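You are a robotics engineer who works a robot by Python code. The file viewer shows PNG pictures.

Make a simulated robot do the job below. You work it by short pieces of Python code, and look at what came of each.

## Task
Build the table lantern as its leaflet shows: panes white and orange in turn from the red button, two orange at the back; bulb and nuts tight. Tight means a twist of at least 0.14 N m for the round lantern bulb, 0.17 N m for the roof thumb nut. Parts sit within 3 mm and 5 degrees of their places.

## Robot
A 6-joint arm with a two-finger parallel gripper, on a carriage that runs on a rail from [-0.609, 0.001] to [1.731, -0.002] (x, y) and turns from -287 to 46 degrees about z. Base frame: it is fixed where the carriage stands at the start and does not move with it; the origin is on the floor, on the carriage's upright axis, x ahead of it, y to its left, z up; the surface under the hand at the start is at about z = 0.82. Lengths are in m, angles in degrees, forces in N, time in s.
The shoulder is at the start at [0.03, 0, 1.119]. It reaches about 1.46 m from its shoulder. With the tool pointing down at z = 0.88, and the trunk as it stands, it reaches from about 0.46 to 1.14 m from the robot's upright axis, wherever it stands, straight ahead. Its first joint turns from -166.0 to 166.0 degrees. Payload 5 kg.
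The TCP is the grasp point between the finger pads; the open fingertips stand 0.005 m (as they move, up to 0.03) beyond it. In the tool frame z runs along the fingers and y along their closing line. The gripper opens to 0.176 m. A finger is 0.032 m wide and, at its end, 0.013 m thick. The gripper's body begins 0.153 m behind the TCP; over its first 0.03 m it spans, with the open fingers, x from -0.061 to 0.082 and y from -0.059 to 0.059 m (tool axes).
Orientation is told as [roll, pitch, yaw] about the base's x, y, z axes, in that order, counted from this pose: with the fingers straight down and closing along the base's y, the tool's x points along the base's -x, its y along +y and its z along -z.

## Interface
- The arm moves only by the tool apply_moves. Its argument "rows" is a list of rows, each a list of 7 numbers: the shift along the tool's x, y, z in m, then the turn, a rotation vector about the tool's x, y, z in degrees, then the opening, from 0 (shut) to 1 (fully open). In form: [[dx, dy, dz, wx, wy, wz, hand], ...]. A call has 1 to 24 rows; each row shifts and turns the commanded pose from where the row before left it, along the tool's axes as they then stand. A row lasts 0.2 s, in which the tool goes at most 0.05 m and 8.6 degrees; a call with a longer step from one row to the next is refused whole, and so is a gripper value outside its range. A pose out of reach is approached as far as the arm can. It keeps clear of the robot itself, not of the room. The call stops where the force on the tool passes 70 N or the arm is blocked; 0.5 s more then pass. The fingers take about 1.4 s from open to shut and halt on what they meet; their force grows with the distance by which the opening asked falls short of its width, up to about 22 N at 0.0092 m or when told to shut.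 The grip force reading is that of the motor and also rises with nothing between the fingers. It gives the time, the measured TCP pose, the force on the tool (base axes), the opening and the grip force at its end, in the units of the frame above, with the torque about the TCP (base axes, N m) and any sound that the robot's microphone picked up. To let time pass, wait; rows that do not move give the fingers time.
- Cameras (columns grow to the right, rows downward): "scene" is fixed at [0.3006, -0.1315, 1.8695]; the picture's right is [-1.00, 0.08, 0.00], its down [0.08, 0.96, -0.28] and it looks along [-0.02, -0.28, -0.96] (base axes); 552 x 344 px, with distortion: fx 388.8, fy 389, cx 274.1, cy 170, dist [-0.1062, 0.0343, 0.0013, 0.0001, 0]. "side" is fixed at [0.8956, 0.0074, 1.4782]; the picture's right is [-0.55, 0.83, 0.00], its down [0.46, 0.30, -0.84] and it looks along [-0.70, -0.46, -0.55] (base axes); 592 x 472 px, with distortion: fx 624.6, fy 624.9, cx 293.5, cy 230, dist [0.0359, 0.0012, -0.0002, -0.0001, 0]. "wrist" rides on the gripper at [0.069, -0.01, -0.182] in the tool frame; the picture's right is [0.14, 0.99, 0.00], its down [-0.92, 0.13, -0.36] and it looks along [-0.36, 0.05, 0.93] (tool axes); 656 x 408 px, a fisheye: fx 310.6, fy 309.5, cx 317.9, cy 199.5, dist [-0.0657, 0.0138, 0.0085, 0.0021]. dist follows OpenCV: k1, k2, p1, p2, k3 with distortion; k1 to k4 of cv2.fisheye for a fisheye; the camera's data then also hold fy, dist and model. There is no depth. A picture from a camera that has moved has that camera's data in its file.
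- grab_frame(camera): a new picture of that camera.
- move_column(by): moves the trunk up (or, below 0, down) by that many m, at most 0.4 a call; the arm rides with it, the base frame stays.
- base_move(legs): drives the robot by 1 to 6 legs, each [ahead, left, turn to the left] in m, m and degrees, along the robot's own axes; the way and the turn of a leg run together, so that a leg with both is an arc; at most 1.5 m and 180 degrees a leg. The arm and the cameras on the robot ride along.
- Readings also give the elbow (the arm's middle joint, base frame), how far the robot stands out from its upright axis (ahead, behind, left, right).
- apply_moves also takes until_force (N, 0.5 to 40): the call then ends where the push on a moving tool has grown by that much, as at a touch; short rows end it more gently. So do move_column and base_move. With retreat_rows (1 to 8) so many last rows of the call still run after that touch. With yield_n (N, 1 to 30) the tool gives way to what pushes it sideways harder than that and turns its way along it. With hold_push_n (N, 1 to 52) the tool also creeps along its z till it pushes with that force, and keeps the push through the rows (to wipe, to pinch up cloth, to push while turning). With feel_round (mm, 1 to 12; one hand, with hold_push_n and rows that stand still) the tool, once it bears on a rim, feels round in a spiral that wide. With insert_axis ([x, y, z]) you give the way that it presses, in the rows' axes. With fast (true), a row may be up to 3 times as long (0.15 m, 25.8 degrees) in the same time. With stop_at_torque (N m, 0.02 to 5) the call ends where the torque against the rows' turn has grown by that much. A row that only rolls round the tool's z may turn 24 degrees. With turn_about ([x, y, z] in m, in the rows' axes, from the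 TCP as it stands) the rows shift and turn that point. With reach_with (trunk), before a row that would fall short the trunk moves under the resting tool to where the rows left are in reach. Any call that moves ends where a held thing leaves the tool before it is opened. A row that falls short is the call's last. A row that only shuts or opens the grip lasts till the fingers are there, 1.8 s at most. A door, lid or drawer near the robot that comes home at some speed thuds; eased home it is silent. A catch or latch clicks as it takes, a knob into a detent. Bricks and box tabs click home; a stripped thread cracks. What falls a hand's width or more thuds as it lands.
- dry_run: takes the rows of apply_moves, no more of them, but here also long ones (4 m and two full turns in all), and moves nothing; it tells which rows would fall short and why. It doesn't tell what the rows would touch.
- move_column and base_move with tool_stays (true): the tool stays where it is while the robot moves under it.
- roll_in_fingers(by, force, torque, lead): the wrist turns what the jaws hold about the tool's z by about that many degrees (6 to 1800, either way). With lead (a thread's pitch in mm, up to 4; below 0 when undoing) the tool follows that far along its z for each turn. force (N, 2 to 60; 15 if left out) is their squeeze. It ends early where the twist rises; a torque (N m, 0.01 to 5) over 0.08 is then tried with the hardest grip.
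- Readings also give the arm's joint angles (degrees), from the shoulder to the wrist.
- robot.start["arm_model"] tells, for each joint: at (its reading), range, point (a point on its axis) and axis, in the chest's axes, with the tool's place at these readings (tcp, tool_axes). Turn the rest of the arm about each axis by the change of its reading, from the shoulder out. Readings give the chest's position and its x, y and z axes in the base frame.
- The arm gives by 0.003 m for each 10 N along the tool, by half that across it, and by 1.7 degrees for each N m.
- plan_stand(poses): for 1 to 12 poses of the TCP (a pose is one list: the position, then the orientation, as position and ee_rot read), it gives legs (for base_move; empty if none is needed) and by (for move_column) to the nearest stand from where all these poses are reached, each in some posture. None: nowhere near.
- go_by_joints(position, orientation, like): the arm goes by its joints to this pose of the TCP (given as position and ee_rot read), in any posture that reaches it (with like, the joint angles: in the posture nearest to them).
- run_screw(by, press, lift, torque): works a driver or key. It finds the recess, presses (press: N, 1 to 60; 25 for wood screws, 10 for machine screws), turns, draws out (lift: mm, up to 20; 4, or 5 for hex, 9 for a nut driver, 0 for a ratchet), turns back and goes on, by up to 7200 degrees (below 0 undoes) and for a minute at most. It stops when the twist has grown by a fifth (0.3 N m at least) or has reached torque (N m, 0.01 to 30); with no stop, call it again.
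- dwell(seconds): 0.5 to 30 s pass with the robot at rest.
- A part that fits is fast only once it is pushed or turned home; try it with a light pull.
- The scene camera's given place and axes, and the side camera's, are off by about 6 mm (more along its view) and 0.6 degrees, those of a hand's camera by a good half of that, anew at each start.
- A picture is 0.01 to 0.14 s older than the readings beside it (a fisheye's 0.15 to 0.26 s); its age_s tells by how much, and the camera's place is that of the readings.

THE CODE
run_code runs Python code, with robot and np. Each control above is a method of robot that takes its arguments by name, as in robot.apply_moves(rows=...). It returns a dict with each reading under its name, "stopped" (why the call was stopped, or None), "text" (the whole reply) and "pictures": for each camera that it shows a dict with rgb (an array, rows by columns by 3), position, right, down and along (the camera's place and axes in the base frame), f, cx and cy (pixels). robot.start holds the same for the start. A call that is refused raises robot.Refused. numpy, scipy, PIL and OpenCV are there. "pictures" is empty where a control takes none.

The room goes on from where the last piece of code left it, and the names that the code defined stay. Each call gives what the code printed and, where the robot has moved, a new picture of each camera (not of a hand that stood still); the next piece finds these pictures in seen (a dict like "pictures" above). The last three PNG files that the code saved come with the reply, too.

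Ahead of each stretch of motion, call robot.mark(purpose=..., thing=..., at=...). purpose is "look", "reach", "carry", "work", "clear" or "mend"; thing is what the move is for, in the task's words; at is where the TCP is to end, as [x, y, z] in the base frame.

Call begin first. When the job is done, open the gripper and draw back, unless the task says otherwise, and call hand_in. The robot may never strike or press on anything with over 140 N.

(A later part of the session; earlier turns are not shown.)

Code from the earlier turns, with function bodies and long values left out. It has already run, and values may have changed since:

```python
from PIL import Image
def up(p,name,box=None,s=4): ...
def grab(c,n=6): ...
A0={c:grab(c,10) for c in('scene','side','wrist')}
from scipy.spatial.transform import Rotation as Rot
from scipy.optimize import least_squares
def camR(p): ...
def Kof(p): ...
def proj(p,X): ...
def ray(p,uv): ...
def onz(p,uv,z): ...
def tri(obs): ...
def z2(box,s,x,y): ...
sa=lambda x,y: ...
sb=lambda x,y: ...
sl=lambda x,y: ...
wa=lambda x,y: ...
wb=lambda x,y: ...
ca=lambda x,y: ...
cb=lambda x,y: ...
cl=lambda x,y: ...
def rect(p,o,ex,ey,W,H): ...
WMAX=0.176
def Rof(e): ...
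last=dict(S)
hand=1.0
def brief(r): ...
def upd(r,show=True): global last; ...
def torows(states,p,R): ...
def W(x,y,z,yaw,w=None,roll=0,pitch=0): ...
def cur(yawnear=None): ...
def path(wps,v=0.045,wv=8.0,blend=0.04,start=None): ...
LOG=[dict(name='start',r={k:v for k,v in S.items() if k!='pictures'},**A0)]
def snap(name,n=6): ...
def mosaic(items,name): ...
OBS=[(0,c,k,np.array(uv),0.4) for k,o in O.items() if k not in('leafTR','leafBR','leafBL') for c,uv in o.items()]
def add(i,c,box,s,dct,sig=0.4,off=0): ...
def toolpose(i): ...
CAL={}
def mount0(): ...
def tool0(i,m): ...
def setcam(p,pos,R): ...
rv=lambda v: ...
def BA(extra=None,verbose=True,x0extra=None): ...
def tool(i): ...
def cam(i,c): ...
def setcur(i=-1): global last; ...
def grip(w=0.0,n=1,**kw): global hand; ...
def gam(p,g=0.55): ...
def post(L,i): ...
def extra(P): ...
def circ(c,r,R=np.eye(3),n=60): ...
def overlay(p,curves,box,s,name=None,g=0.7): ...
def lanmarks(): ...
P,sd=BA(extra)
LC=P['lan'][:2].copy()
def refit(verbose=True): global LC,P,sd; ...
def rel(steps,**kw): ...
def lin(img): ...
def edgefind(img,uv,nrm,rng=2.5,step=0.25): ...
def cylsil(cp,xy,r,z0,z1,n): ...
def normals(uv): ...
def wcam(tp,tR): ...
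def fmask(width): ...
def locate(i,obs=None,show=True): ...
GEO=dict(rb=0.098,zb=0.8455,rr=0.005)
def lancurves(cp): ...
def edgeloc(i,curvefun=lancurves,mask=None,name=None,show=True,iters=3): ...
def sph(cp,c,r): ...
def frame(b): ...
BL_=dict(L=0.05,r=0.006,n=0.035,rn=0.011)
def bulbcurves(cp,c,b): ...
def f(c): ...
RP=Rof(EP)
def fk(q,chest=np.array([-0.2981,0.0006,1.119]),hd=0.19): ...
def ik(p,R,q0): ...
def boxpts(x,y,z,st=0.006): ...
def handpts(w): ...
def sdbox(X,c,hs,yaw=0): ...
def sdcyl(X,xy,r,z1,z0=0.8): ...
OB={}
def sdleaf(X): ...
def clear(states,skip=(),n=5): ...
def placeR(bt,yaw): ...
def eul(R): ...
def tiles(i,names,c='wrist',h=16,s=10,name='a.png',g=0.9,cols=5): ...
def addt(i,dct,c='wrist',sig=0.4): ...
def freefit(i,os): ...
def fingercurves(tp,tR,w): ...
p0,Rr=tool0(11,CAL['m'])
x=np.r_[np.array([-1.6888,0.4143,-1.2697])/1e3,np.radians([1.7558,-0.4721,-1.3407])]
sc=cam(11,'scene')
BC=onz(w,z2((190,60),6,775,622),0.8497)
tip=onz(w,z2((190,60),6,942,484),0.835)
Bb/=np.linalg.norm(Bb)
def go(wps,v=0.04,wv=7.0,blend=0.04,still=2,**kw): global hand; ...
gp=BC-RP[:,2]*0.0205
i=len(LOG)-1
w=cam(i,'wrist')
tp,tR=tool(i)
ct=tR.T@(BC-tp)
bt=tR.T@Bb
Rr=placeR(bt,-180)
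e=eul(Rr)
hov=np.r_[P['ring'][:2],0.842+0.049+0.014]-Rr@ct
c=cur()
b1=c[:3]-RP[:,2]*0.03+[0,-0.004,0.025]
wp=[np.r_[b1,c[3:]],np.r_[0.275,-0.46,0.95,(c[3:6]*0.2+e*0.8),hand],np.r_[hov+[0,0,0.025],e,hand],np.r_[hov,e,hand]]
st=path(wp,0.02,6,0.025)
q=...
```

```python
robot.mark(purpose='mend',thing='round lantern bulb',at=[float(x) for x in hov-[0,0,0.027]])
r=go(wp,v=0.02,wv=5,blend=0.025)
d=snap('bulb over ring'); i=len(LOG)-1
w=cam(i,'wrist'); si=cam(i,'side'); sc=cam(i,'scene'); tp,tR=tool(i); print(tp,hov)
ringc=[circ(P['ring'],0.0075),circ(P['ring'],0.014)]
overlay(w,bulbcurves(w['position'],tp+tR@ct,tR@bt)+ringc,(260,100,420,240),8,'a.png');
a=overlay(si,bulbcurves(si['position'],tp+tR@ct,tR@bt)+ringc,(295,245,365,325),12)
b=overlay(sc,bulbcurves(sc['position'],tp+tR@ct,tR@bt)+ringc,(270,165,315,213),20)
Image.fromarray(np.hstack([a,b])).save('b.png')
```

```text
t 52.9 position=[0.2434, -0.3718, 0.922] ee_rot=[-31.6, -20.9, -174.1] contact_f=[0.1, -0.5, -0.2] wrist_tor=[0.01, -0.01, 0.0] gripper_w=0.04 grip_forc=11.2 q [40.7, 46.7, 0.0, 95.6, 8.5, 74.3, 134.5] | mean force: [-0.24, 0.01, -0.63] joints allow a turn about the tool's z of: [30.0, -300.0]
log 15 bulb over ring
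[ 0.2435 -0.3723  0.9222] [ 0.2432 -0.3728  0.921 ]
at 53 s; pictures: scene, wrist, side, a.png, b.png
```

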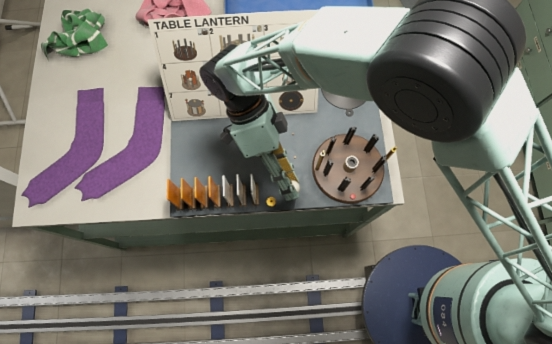

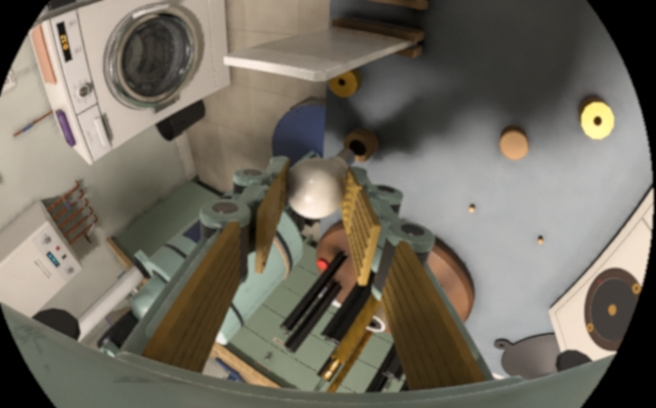

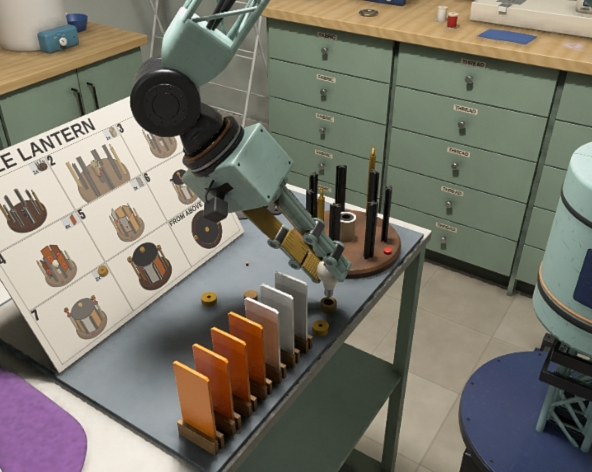

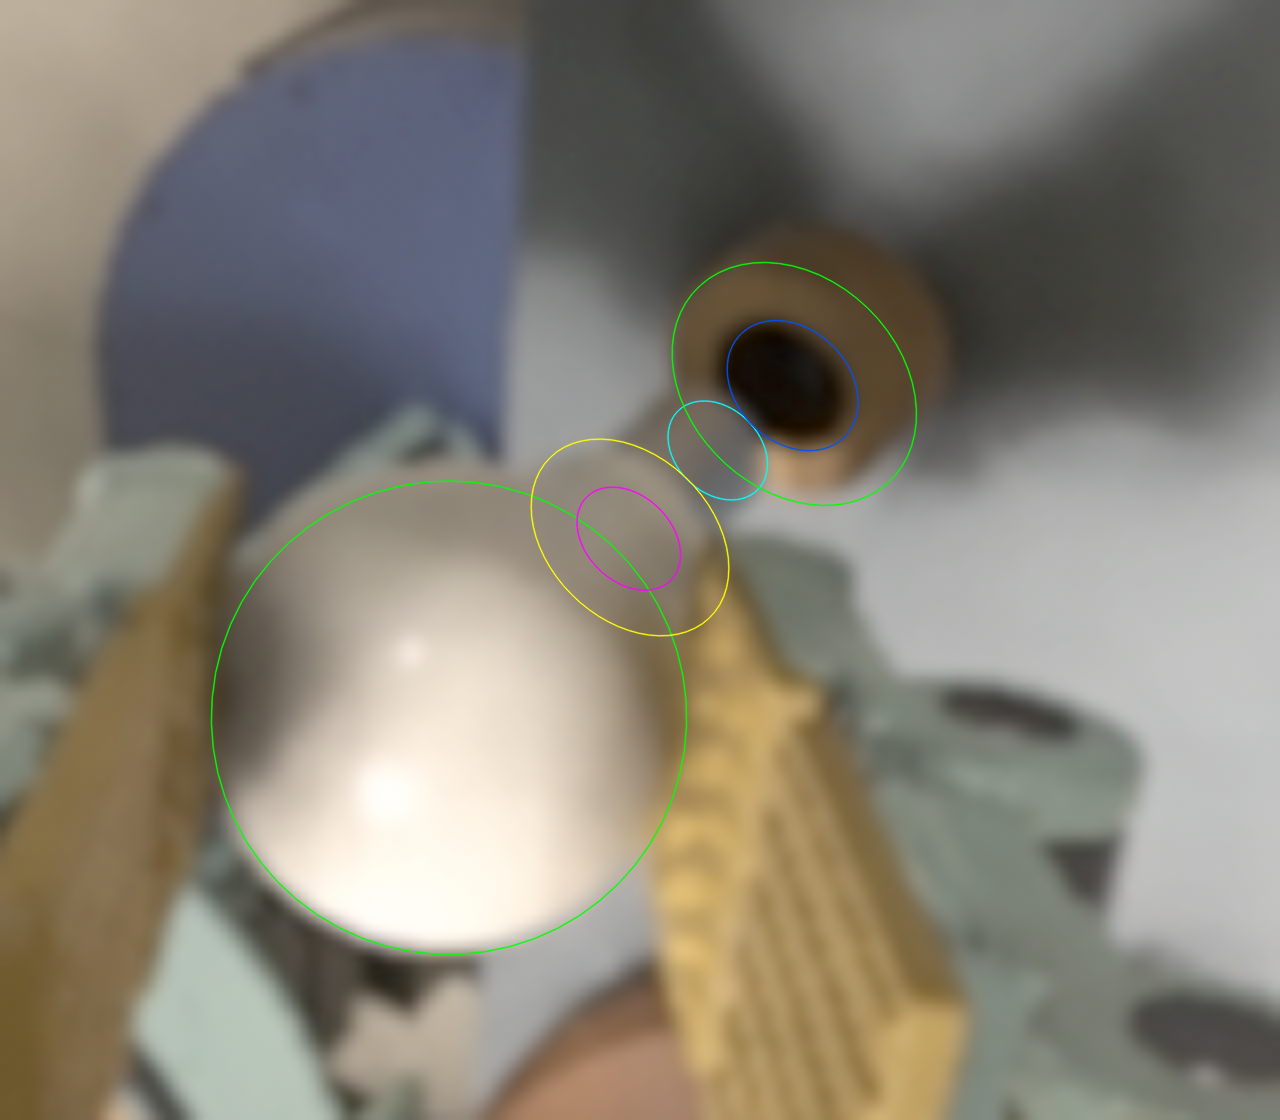

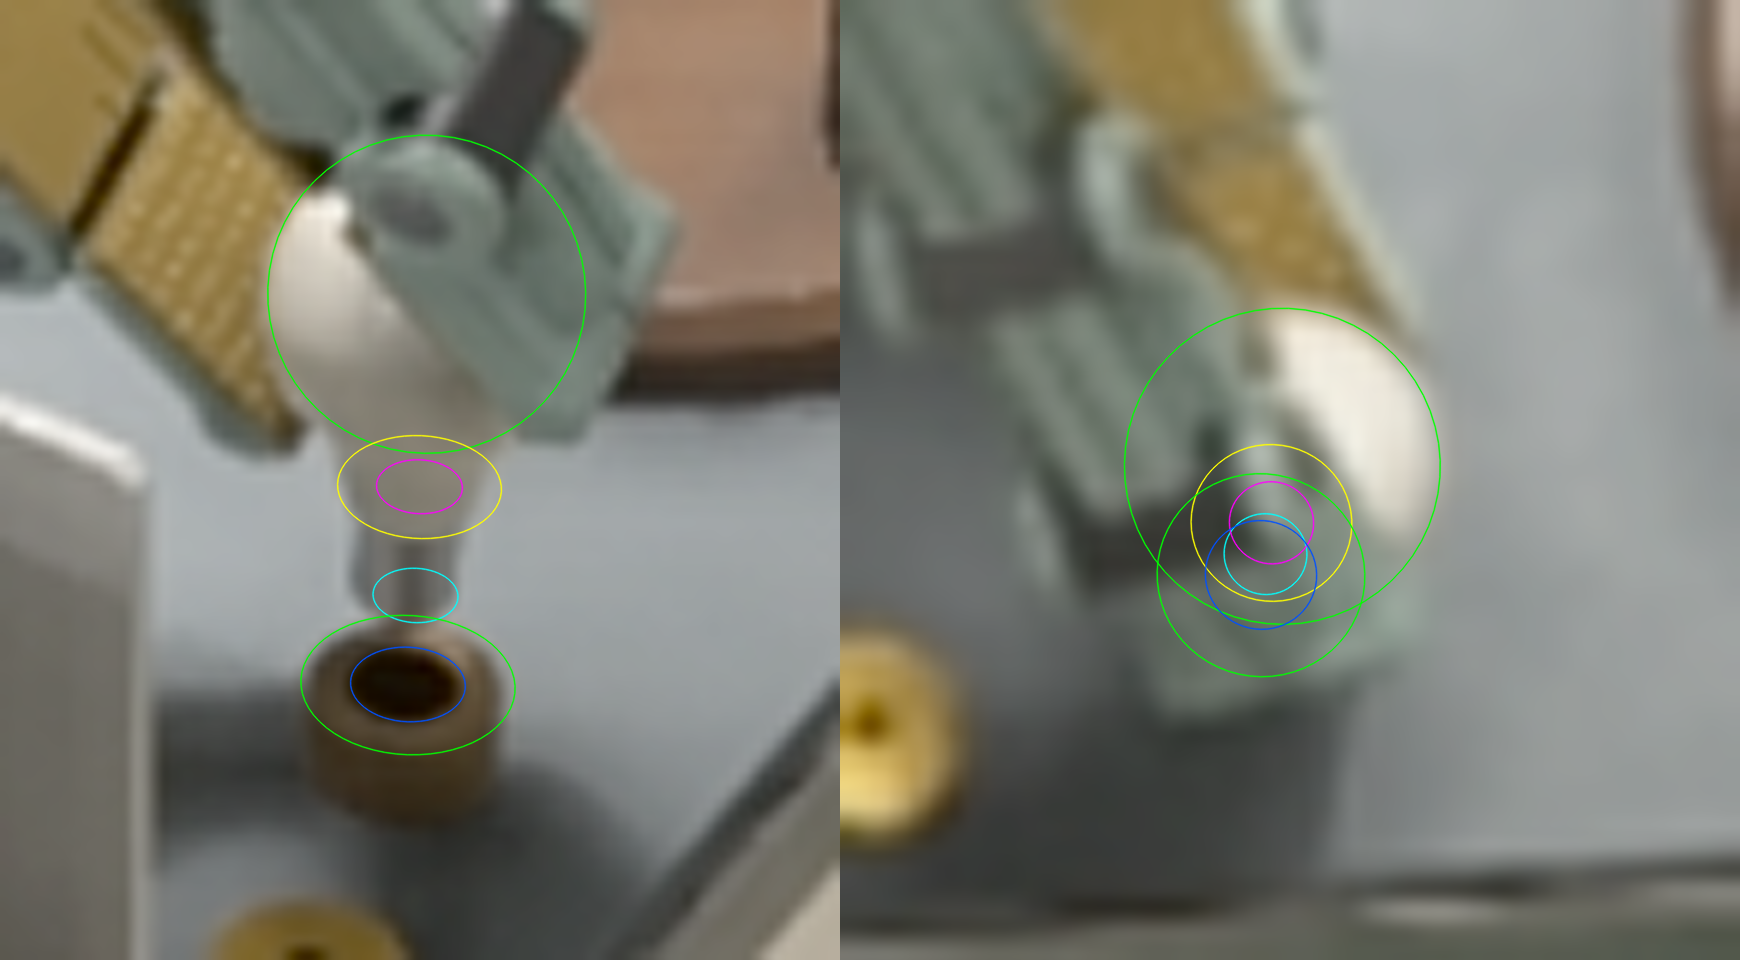

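```python
r=rel([[0,0,-0.003]]*11,until_force=3)
d=snap('bulb in ring'); i=len(LOG)-1
w=cam(i,'wrist'); si=cam(i,'side'); tp,tR=tool(i); print(tp,tp+tR@ct)
mosaic([(gam(d['wrist']),(300,120,390,210),9),(gam(d['side']),(295,255,365,325),12)],'a.png')
```

```text
t 55.5 position=[0.2442, -0.3734, 0.8959] ee_rot=[-31.3, -20.8, -174.1] contact_f=[-2.0, -1.8, -0.4] wrist_tor=[-0.09, 0.02, 0.01] gripper_w=0.0391 grip_forc=9.3 q [40.6, 48.5, 0.0, 95.8, 8.5, 72.3, 134.4] | joints allow a turn about the tool's z of: [30.0, -300.0] stopped in row 11: the force on the tool changed by as much as was asked; the commanded pose now lies on the row's line, as far along as the tool got
log 16 bulb in ring
[ 0.244  -0.3732  0.8946] [ 0.2357 -0.3633  0.8785]
at 56 s; pictures: scene, wrist, side, a.png
```

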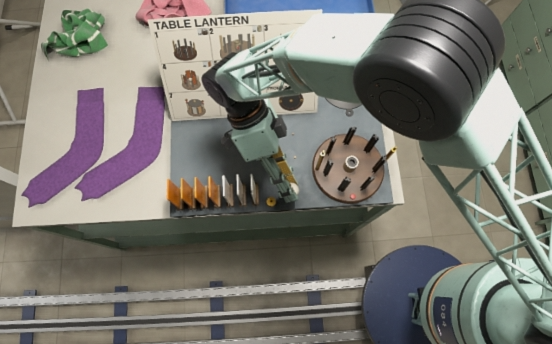

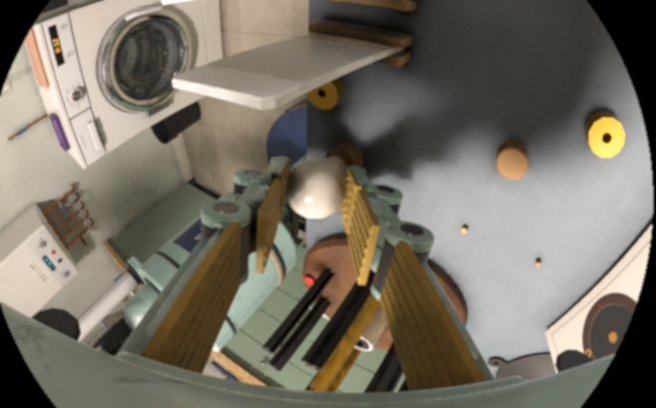

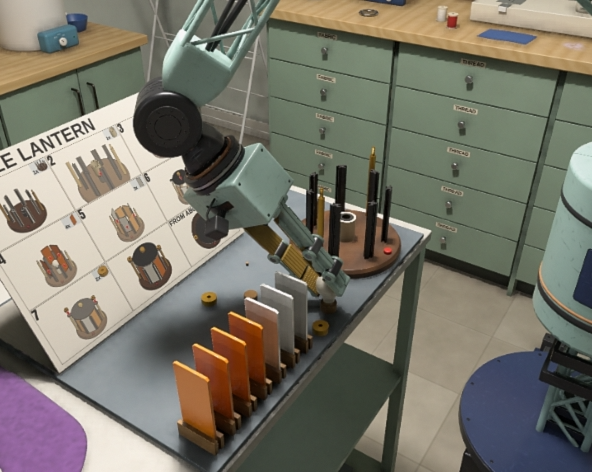

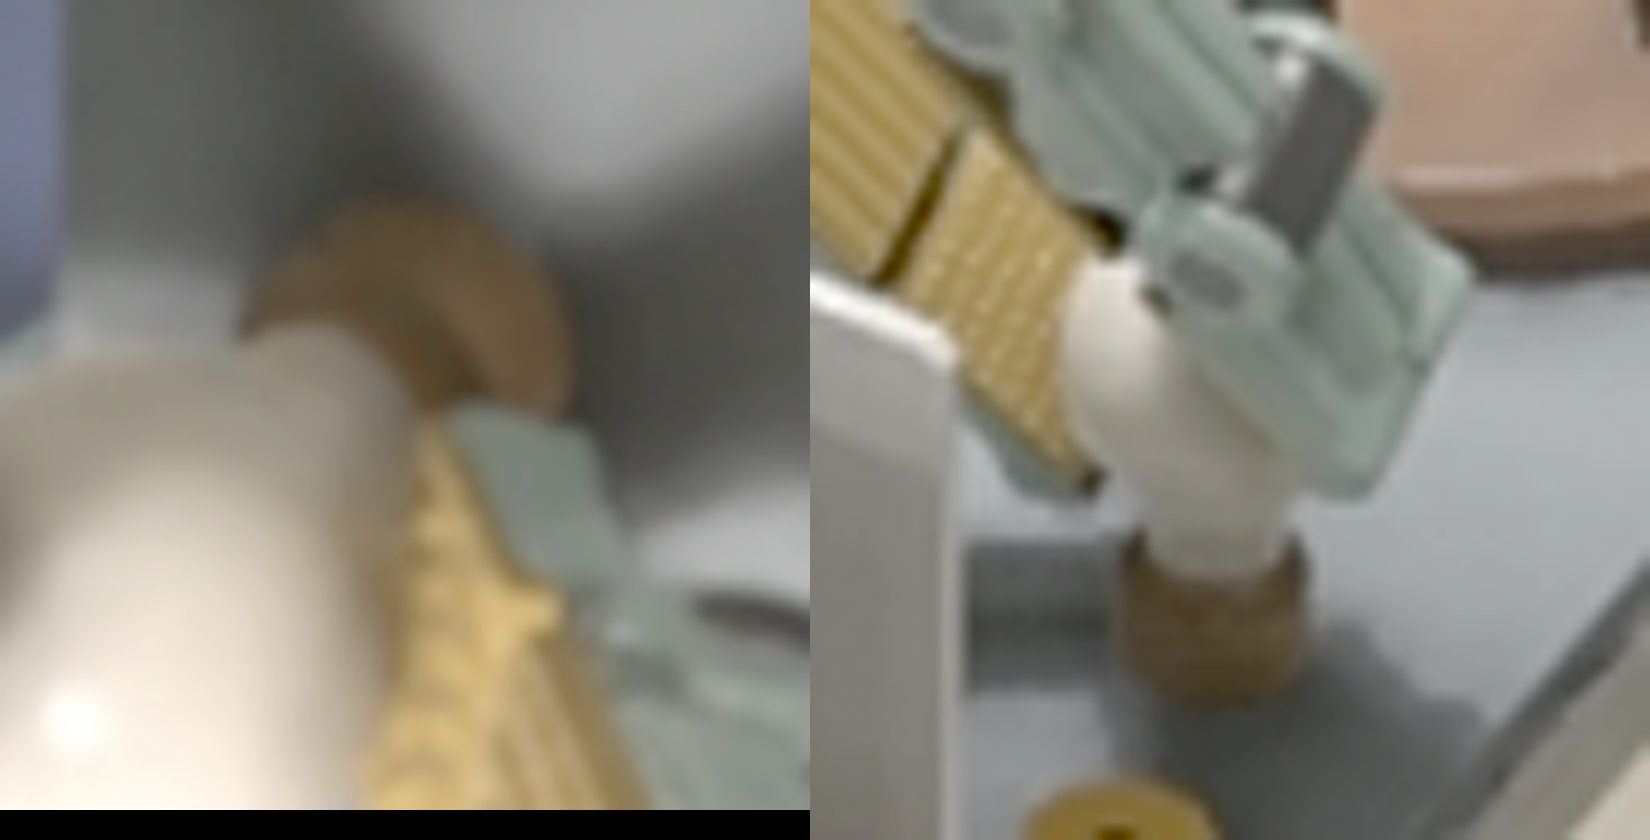

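```python
BU=np.r_[P['ring'][:2],0.878]
OB['bulb']=lambda X:np.linalg.norm(X-BU,axis=1)-0.0205
robot.mark(purpose='mend',thing='round lantern bulb',at=[*map(float,BU[:2]),0.898])
r=grip(0.066,1)
c=cur(); Rc=Rof(c[3:6])
wp=[np.r_[c[:3]-Rc[:,2]*0.035,c[3:]],W(BU[0],BU[1],0.95,-130,0.066),W(BU[0],BU[1],0.935,-130,0.066)]
clear(path(wp,0.015,5,0.012))
r=go(wp,v=0.015,wv=5,blend=0.012,still=0)
r=go([W(BU[0],BU[1],0.898,-130,0.066)],v=0.012)
d=snap('at upright bulb'); i=len(LOG)-1
w=cam(i,'wrist'); si=cam(i,'side'); tp,tR=tool(i); print(tp,tR.T@(BU-tp))
BL_.update(L=0.049,r=0.0067,n=0.033,rn=0.009)
a=overlay(w,bulbcurves(w['position'],BU,np.array([0,0,-1.]))+[sph(w['position'],tp+tR@[0,0,0.02],0.02)]+ringc,(260,135,380,235),8)
b=overlay(si,bulbcurves(si['position'],BU,np.array([0,0,-1.]))+ringc,(295,245,365,325),10)
Image.fromarray(np.hstack([a,b])).save('a.png')
```

```text
t 56.3 position=[0.2443, -0.3733, 0.8959] ee_rot=[-31.3, -20.8, -174.1] contact_f=[0.4, -0.1, -0.3] wrist_tor=[0.01, -0.02, 0.01] gripper_w=0.0663 grip_forc=0.0 q [40.6, 48.5, 0.0, 95.8, 8.4, 72.3, 134.4] | mean force: [0.15, -0.14, -0.29] joints allow a turn about the tool's z of: [30.0, -300.0]
clear(mm): [('bulb', 12, 0), ('mat', 20, 0), ('ring', 20, 0), ('w3', 37, 12), ('nutB', 48, 0)] of 16
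t 59.9 position=[0.2337, -0.3633, 0.935] ee_rot=[0.0, 0.1, -130.0] contact_f=[0.7, 0.0, 0.7] wrist_tor=[-0.04, 0.03, -0.01] gripper_w=0.0663 grip_forc=0.0 q [36.1, 29.6, 0.0, 122.4, 0.1, 28.0, 94.0] | joints allow a turn about the tool's z of: [80.0, -260.0]
t 61.4 position=[0.2355, -0.3629, 0.8984] ee_rot=[0.0, 0.1, -130.0] contact_f=[0.7, -0.4, -0.1] wrist_tor=[-0.01, -0.03, 0.0] gripper_w=0.0663 grip_forc=0.0 q [36.1, 32.5, 0.0, 123.4, 0.1, 24.1, 94.1] | mean force: [-0.21, 0.37, -0.24] joints allow a turn about the tool's z of: [80.0, -260.0]
log 17 at upright bulb
[ 0.2358 -0.362   0.8981] [-0.0013 -0.0002  0.0201]
at 61 s; pictures: scene, wrist, side, a.png
```

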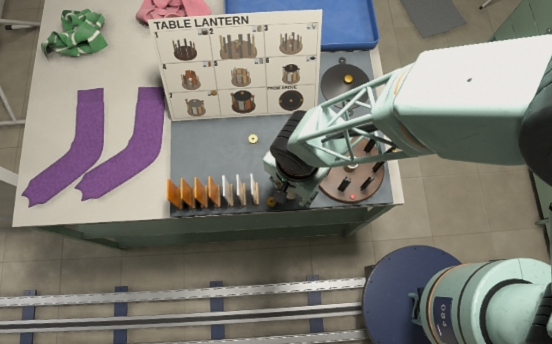

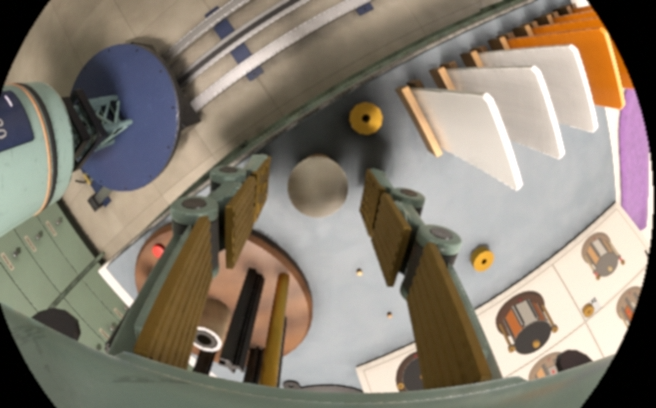

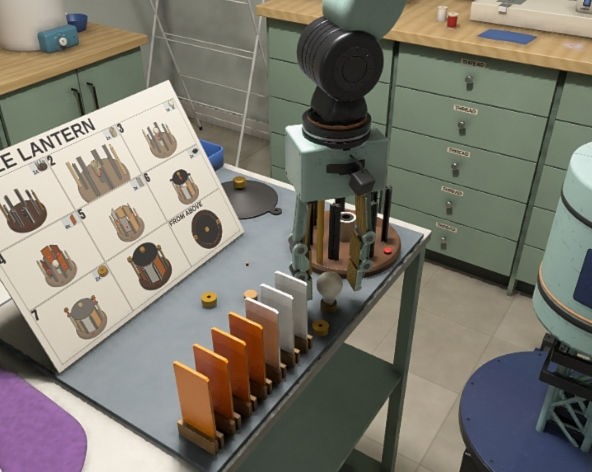

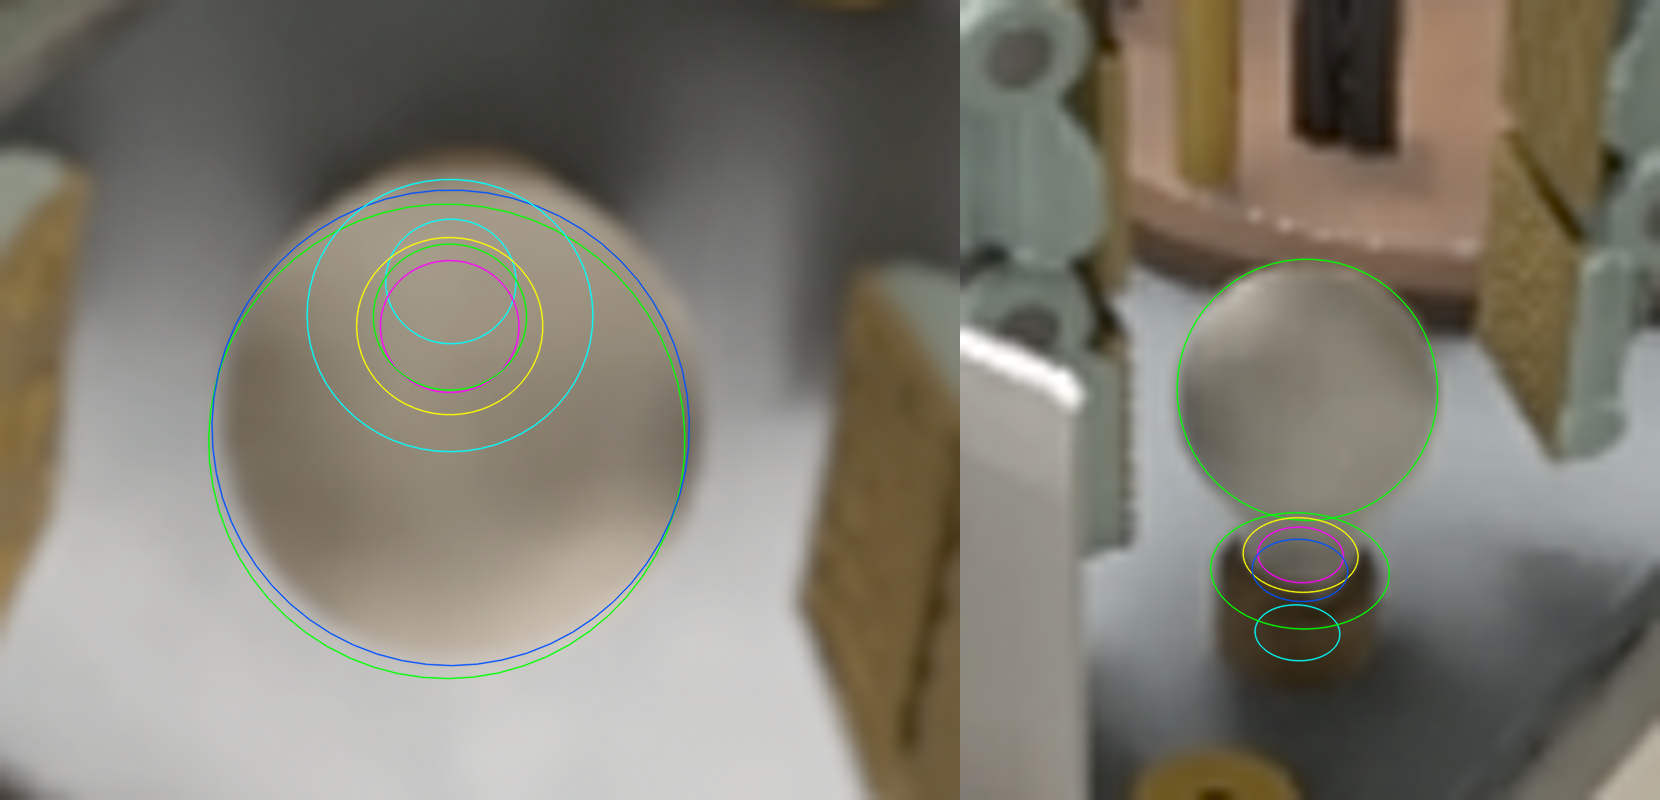

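```python
nm=['nutA','nutB','ring','peg','pin','pin2','lk','ear1','matc','w3a']
tiles(14,nm,name='a.png'); tiles(15,nm,name='b.png'); tiles(17,nm,name='c.png')
```

```text
at 61 s; pictures: a.png, b.png, c.png
```

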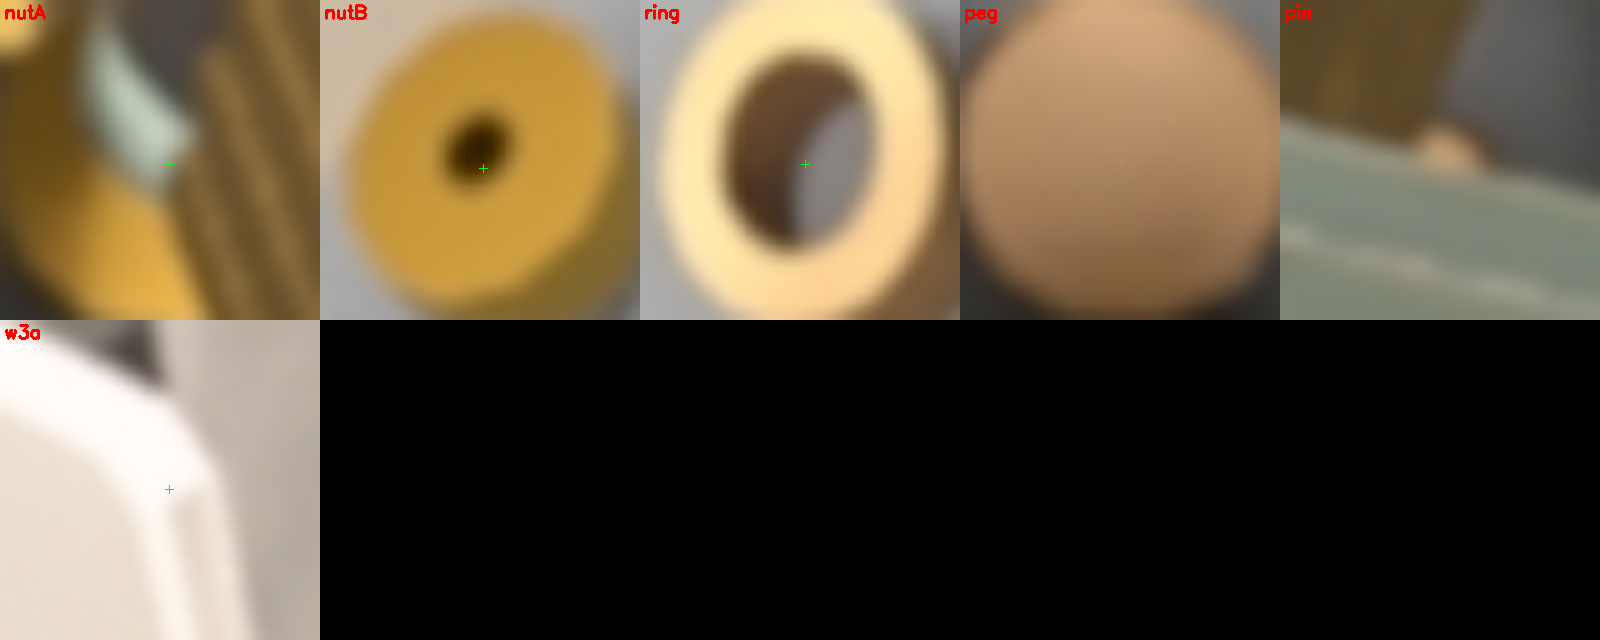

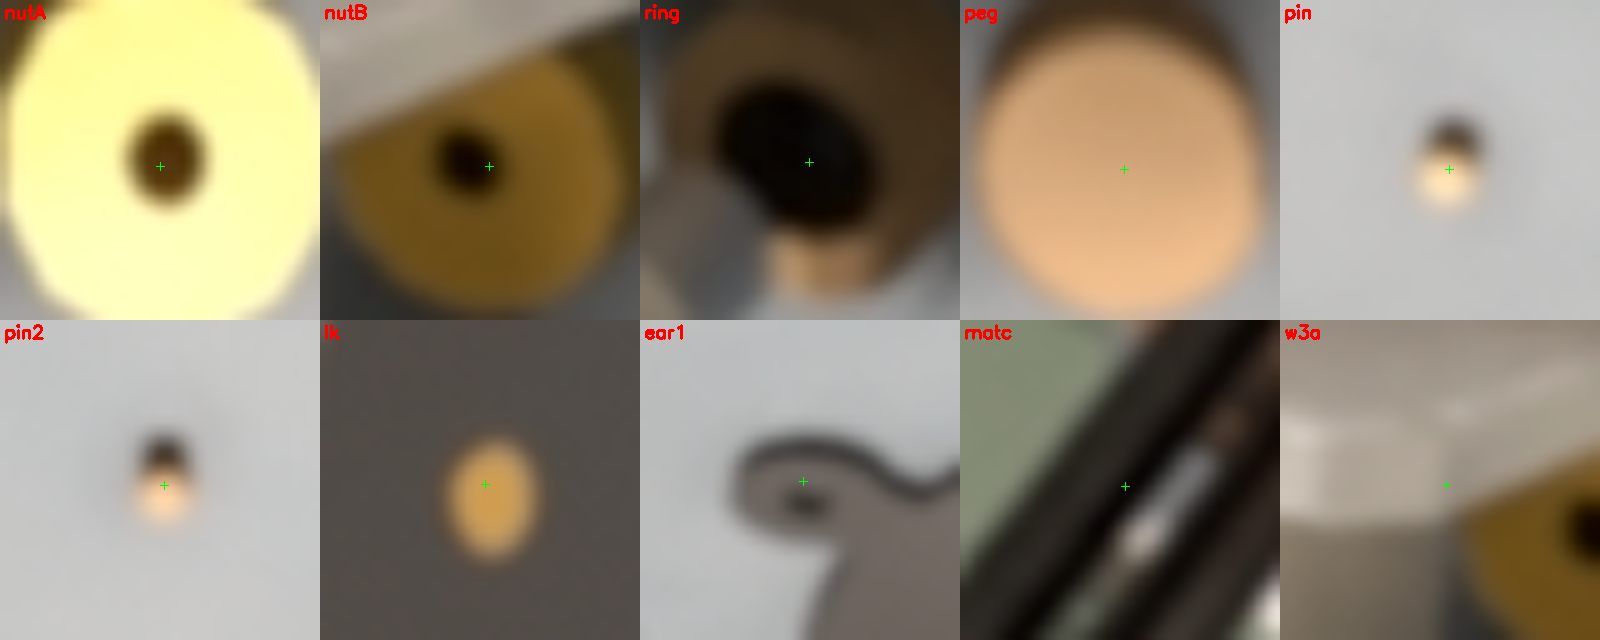

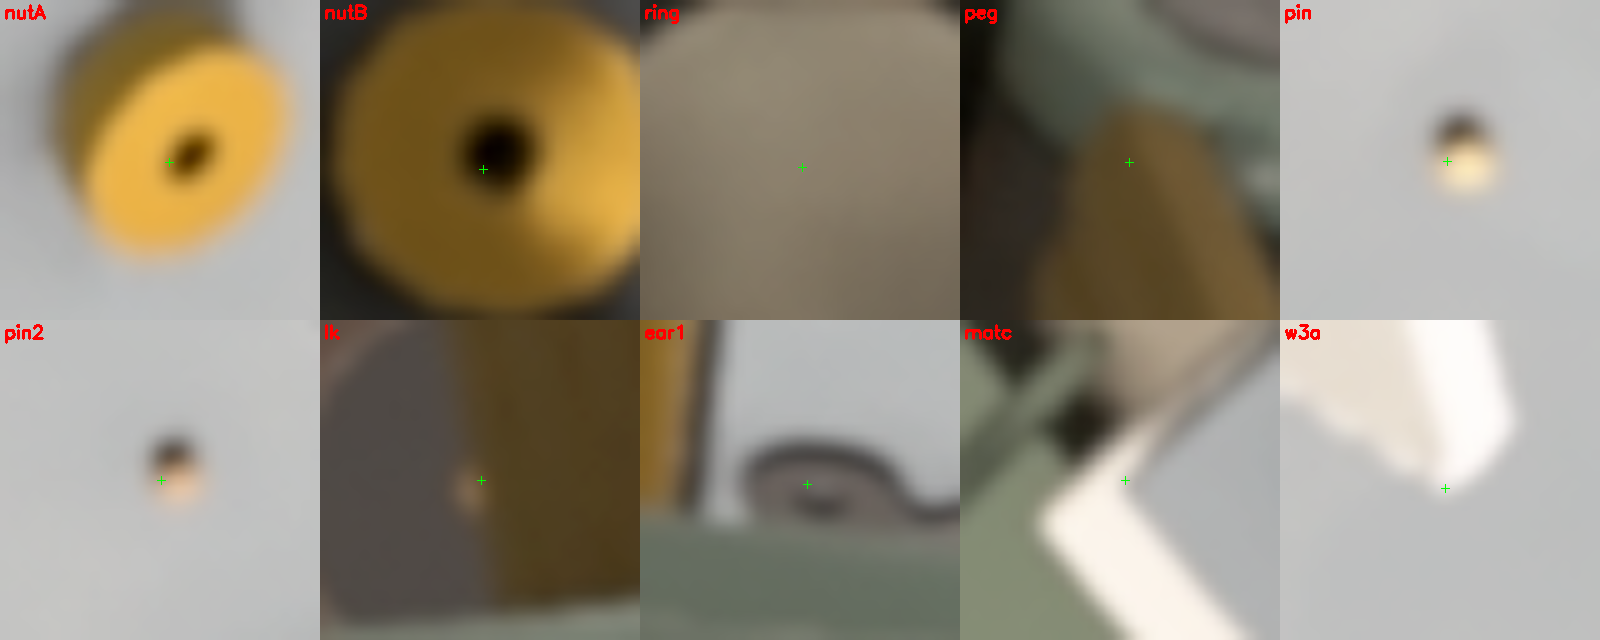

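```python
addt(14,dict(nutB=(478,151),ring=(800,151),peg=(1122,152),pin=(1447,155)))
addt(15,dict(nutA=(167,160),nutB=(469,162),ring=(798,158),peg=(1119,172),pin=(1446,182),pin2=(163,498),lk=(492,499),ear1=(802,500)))
addt(17,dict(nutA=(190,158),nutB=(499,152),pin=(1467,167),pin2=(178,485),ear1=(824,503)))
addt(14,dict(w3a=(165,468)),sig=1.2); addt(15,dict(w3a=(1385,475)),sig=1.5); addt(17,dict(w3a=(1462,452),matc=(1122,490)),sig=1.2)
addt(10,dict(w3a=(172,135),w3b=(450,165),w2a=(802,125),w2b=(1100,160),w1a=(1447,125),w1b=(143,470),o4a=(488,440),o4b=(785,468),knob=(1440,490)),sig=1.2); addt(10,dict(ear1=(1117,484)))
import inspect
STALE={1,3,4,10}
OBS[:]=[(o[0],o[1],o[2],o[3],0.8) if (o[0] in STALE and o[1]=='side') else o for o in OBS]
def BA(extra=None,verbose=True,x0extra=None):
    m=mount0(); logs=sorted({o[0] for o in OBS}); t0={i:tool0(i,m) for i in logs}
    names=sorted({o[2] for o in OBS if o[2][0]!='F'}); flogs=sorted({o[0] for o in OBS if o[2][0]=='F'})
    old=CAL['par']; par={k:old[k] for k in('scene','side','wrist','fing')}
    for i in logs: par['t%d'%i]=old.get('t%d'%i,np.zeros(6))
    for i in flogs: par['L%d'%i]=old.get('L%d'%i,np.array([0.029,0.0]))
    for k in names: par[k]=old[k] if k in old else tri([(cam(o[0],o[1]),o[3]) for o in OBS if o[2]==k])[0]
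    par.update(x0extra or {})
    keys=list(par); idx=np.cumsum([0]+[len(par[k]) for k in keys])
    un=lambda x:{k:x[idx[j]:idx[j+1]] for j,k in enumerate(keys)}
    groups={}
    for o in OBS: groups.setdefault((o[0],o[1]),[]).append(o)
    def res(x,rep=False):
        P=un(x); out=[]
        fx={c:setcam(A0[c],A0[c]['position']+P[c][:3],rv(P[c][3:])@camR(A0[c])) for c in('scene','side')}
        for (i,c),os in groups.items():
            t=P['t%d'%i]; tp=t0[i][0]+t[:3]; tR=rv(t[3:])@t0[i][1]
            cam=fx[c] if c!='wrist' else setcam(A0[c],tp+tR@(m[0]+P[c][:3]),tR@rv(P[c][3:])@m[1])
            X=[]
            for o in os:
                k=o[2]
                if k[0]=='F':
                    sx=1 if k[1]=='+' else -1; sy=1 if k[2]=='+' else -1; L=P['L%d'%i]
                    X.append(tp+tR@np.array([sx*P['fing'][0],sy*(LOG[i]['r']['gripper_width']/2+P['fing'][1]+L[1]),L[0]]))
                else: X.append(P[k])
            e=proj(cam,X)-np.array([o[3] for o in os])
            if rep: print(i,c,'rms %.2f'%np.sqrt((e**2).mean()),np.round(t[:3]*1e3,1),np.round(np.degrees(t[3:]),2),[(o[2],np.round(ee,1).tolist()) for o,ee in zip(os,e) if np.abs(ee).max()>2*o[4]])
            out.append((e/np.array([o[4] for o in os])[:,None]).ravel())
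        for c in('scene','side'): out+= [P[c][:3]/0.006,P[c][3:]/np.radians(.5)]
        out+=[P['wrist'][:3]/[0.003,.003,.005],P['wrist'][3:]/np.radians(.3),P['fing'][1:]/0.0006]
        for i in logs:
            f=2.5 if i in STALE else 1; out+=[P['t%d'%i][:3]/(0.0006*f),P['t%d'%i][3:]/np.radians(.07*f)]
        for i in flogs: out+=[P['L%d'%i][1:]/0.0003]
        if extra: out+=extra(P)
        return np.concatenate(out)
    s=least_squares(res,np.concatenate([par[k] for k in keys]),x_scale=1e-3,loss='soft_l1',f_scale=2,max_nfev=12)
    P=un(s.x); C=np.linalg.inv(s.jac.T@s.jac+1e-3*np.eye(len(s.x))); sd=un(np.sqrt(np.diag(C)))
    CAL.update(par=P,m=m,sd=sd)
    if verbose: res(s.x,True)
    for c in('scene','side','wrist'): print(c,P[c][:3]*1e3,np.degrees(P[c][3:]),'sd',sd[c][:3]*1e3,np.degrees(sd[c][3:]))
    return P,sd
add(17,'wrist',(260,135),8,{'F+-':(95,178),'F++':(853,266),'F-+':(797,603)})
refit()
for k in('L0','L1','L17','fing','nutA','nutB','ring','pin','bulb','sock','rod1sh','rod1tip','knob','ear1','ear2','o1a','o1b','w3a','w3b'): print(k,P[k])
w=cam(17,'wrist'); tp,tR=tool(17)
X,e=tri([(w,z2((260,135),8,463,410)),(cam(17,'side'),z2((295,245),10,1307-960,393))]); print(X,e,tR.T@(X-tp),tp)
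```

```text
0 side rms 0.24 [0.1 1.4 0.8] [ 0.03 -0.02  0.01] []
0 wrist rms 0.25 [0.1 1.4 0.8] [ 0.03 -0.02  0.01] [('w3a', [0.8, 0.1])]
0 scene rms 0.23 [0.1 1.4 0.8] [ 0.03 -0.02  0.01] []
1 wrist rms 0.31 [ 0.6  1.1 -0.5] [-0.27  0.49  0.25] []
1 side rms 0.36 [ 0.6  1.1 -0.5] [-0.27  0.49  0.25] []
3 wrist rms 0.52 [-0.2  0.3 -0.3] [ 0.01 -0.38  0.04] [('p0', [2.1, 0.2]), ('p6', [-1.3, -1.6])]
3 side rms 0.38 [-0.2  0.3 -0.3] [ 0.01 -0.38  0.04] []
2 wrist rms 0.50 [ 0.1  0.  -0.1] [-0.02  0.01  0.03] []
4 wrist rms 0.28 [0.4 0.6 1.4] [-0.05 -0.01  0.03] []
5 wrist rms 0.30 [ 0.2 -0.2  0. ] [ 0.02  0.01 -0.04] []
10 wrist rms 0.64 [ 0.7 -0.2  2.9] [0.2  0.08 0.12] []
14 wrist rms 0.27 [ 0.1 -0.3  0.2] [-0.01  0.01 -0.03] []
15 wrist rms 0.41 [ 0.  -0.5 -1. ] [ 0.02  0.02 -0.01] []
17 wrist rms 0.43 [-0.7 -0.3 -0.4] [ 0.03 -0.02 -0.06] []
scene [-1.8611 -1.1688 -5.0782] [0.1649 0.2005 0.7136] sd [2.8227 2.5567 1.8388] [0.1536 0.1563 0.0884]
side [-0.2058 -1.9968 -1.4144] [ 0.116  -0.2447 -0.2386] sd [1.2546 1.5014 1.8679] [0.0945 0.0836 0.0747]
wrist [-0.1727  1.9394  6.1515] [ 0.0992 -0.2211  0.2825] sd [0.288  0.2767 0.6023] [0.0628 0.065  0.0624]
lan [ 0.0706 -0.4279 -0.0004  0.0689  0.9557  0.0878]
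L0 [0.0037 0.0004]
L1 [ 0.0285 -0.    ]
L17 [ 0.029  -0.0002]
fing [0.0157 0.0003]
nutA [ 0.3292 -0.5273  0.8445]
nutB [ 0.2893 -0.3451  0.8445]
ring [ 0.2354 -0.3631  0.8432]
pin [ 0.2154 -0.468   0.8361]
bulb [ 0.3043 -0.4516  0.8795]
sock [ 0.0705 -0.4279  0.8916]
rod1sh [ 0.1585 -0.428   0.9741]
rod1tip [ 0.1585 -0.4281  0.9921]
knob [ 0.0449 -0.6828  0.8774]
ear1 [ 0.0457 -0.5937  0.835 ]
ear2 [ 0.0447 -0.7705  0.8329]
o1a [ 0.539  -0.3933  0.9537]
o1b [ 0.5388 -0.3433  0.9539]
w3a [ 0.3349 -0.3933  0.9536]
w3b [ 0.335  -0.3432  0.9536]
[ 0.2369 -0.3617  0.8798] [array([0.4, 0.3]), array([0.2, 0.1])] [0.002  0.0011 0.018 ] [ 0.2347 -0.3625  0.8978]
at 61 s; pictures: none, as the robot has not moved
```

```python
hand=0.034/WMAX
r=upd(robot.apply_moves(rows=[[0.0004,0.0008,0,0,0,0,0.06/WMAX],[0,0,0,0,0,0,hand],[0,0,0,0,0,0,hand]]))
d=snap('bulb regripped')
del OB['bulb']
# lantern pose from the fixed side camera + wrist
LAN0={k:P[k].copy() for k in ['p%d'%j for j in range(7)]+['sock','red','rod1sh','rod2sh','rod1tip','rod2tip']}; L0=P['lan'].copy()
def setlan(x,y,a):
    global LC,LA
    LC=np.array([x,y]); LA=a; Z=rv([0,0,np.radians(a-L0[2]*100)])
    for k,v in LAN0.items(): P[k]=Z@(v-[*L0[:2],0])+[x,y,0]
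P=dict(P)
ob=[(cam(10,'wrist'),'rod1sh',z2((0,20),4,148,612)),(cam(10,'wrist'),'red',z2((0,20),4,317,84)),(cam(10,'wrist'),'p1',z2((0,20),4,146,452)),(cam(10,'wrist'),'p2',z2((0,20),4,158,808)),(cam(10,'wrist'),'p3',z2((0,20),4,45,886))]
def f(x):
    setlan(*x); return np.concatenate([proj(p,P[k])[0]-uv for p,k,uv in ob])
s=least_squares(f,[0.071,-0.427,0],x_scale=[1e-3,1e-3,1]); print(s.x,s.fun); setlan(*s.x)
GEO['zb']=0.8465
robot.mark(purpose='carry',thing='round lantern bulb',at=[*map(float,LC),0.955])
c=cur()
wp=[W(c[0],c[1],0.94,-130),W(c[0]-0.01,c[1]-0.005,1.10,-120),W(LC[0],LC[1],1.10,-90),W(LC[0],LC[1],1.035,-90)]
r=go(wp,v=0.03,wv=6,blend=[0.01,0.04,0.035])
d=snap('bulb high over socket'); i=len(LOG)-1
w=cam(i,'wrist'); si=cam(i,'side'); tp,tR=tool(i); print(tp)
ct=np.array([0.0016,0,0.018]); bt=np.array([-0.03,0,1])
cs=lambda p:bulbcurves(p['position'],tp+tR@ct,tR@bt)+lanmarks()
overlay(w,cs(w)+[C for _,C in lancurves(w['position'])],(170,40,460,240),5,'a.png')
a=overlay(si,cs(si),(310,120,385,230),9); sc=cam(i,'scene'); b=overlay(sc,cs(sc),(335,120,380,175),18)
Image.fromarray(np.hstack([a,b])).save('b.png')
```

```text
t 63.0 position=[0.2366, -0.3634, 0.8975] ee_rot=[0.0, 0.1, -130.0] contact_f=[-0.7, 0.1, -0.1] wrist_tor=[0.0, -0.01, -0.01] gripper_w=0.0403 grip_forc=12.6 q [36.0, 32.7, 0.0, 123.2, 0.1, 24.1, 94.2] | mean force: [-0.1, -0.09, 0.32] joints allow a turn about the tool's z of: [80.0, -260.0]
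log 18 bulb regripped
[ 0.0703 -0.4267  0.2096] [-0.0071 -1.1572 -0.6274 -0.0085  0.6473  1.5288  0.2865  0.3393 -0.1246 -0.9572]
t 66.7 position=[0.0706, -0.4277, 1.0341] ee_rot=[-0.2, 0.0, -89.9] contact_f=[-0.4, 0.2, 0.0] wrist_tor=[-0.01, -0.05, -0.02] gripper_w=0.0403 grip_forc=12.7 q [51.6, 17.4, 0.0, 127.2, -0.4, 35.5, 38.7] | mean force: [0.02, 0.33, -0.54] joints allow a turn about the tool's z of: [130.0, -210.0]
log 19 bulb high over socket
[ 0.0714 -0.4267  1.0343]
at 67 s; pictures: scene, wrist, side, a.png, b.png
```

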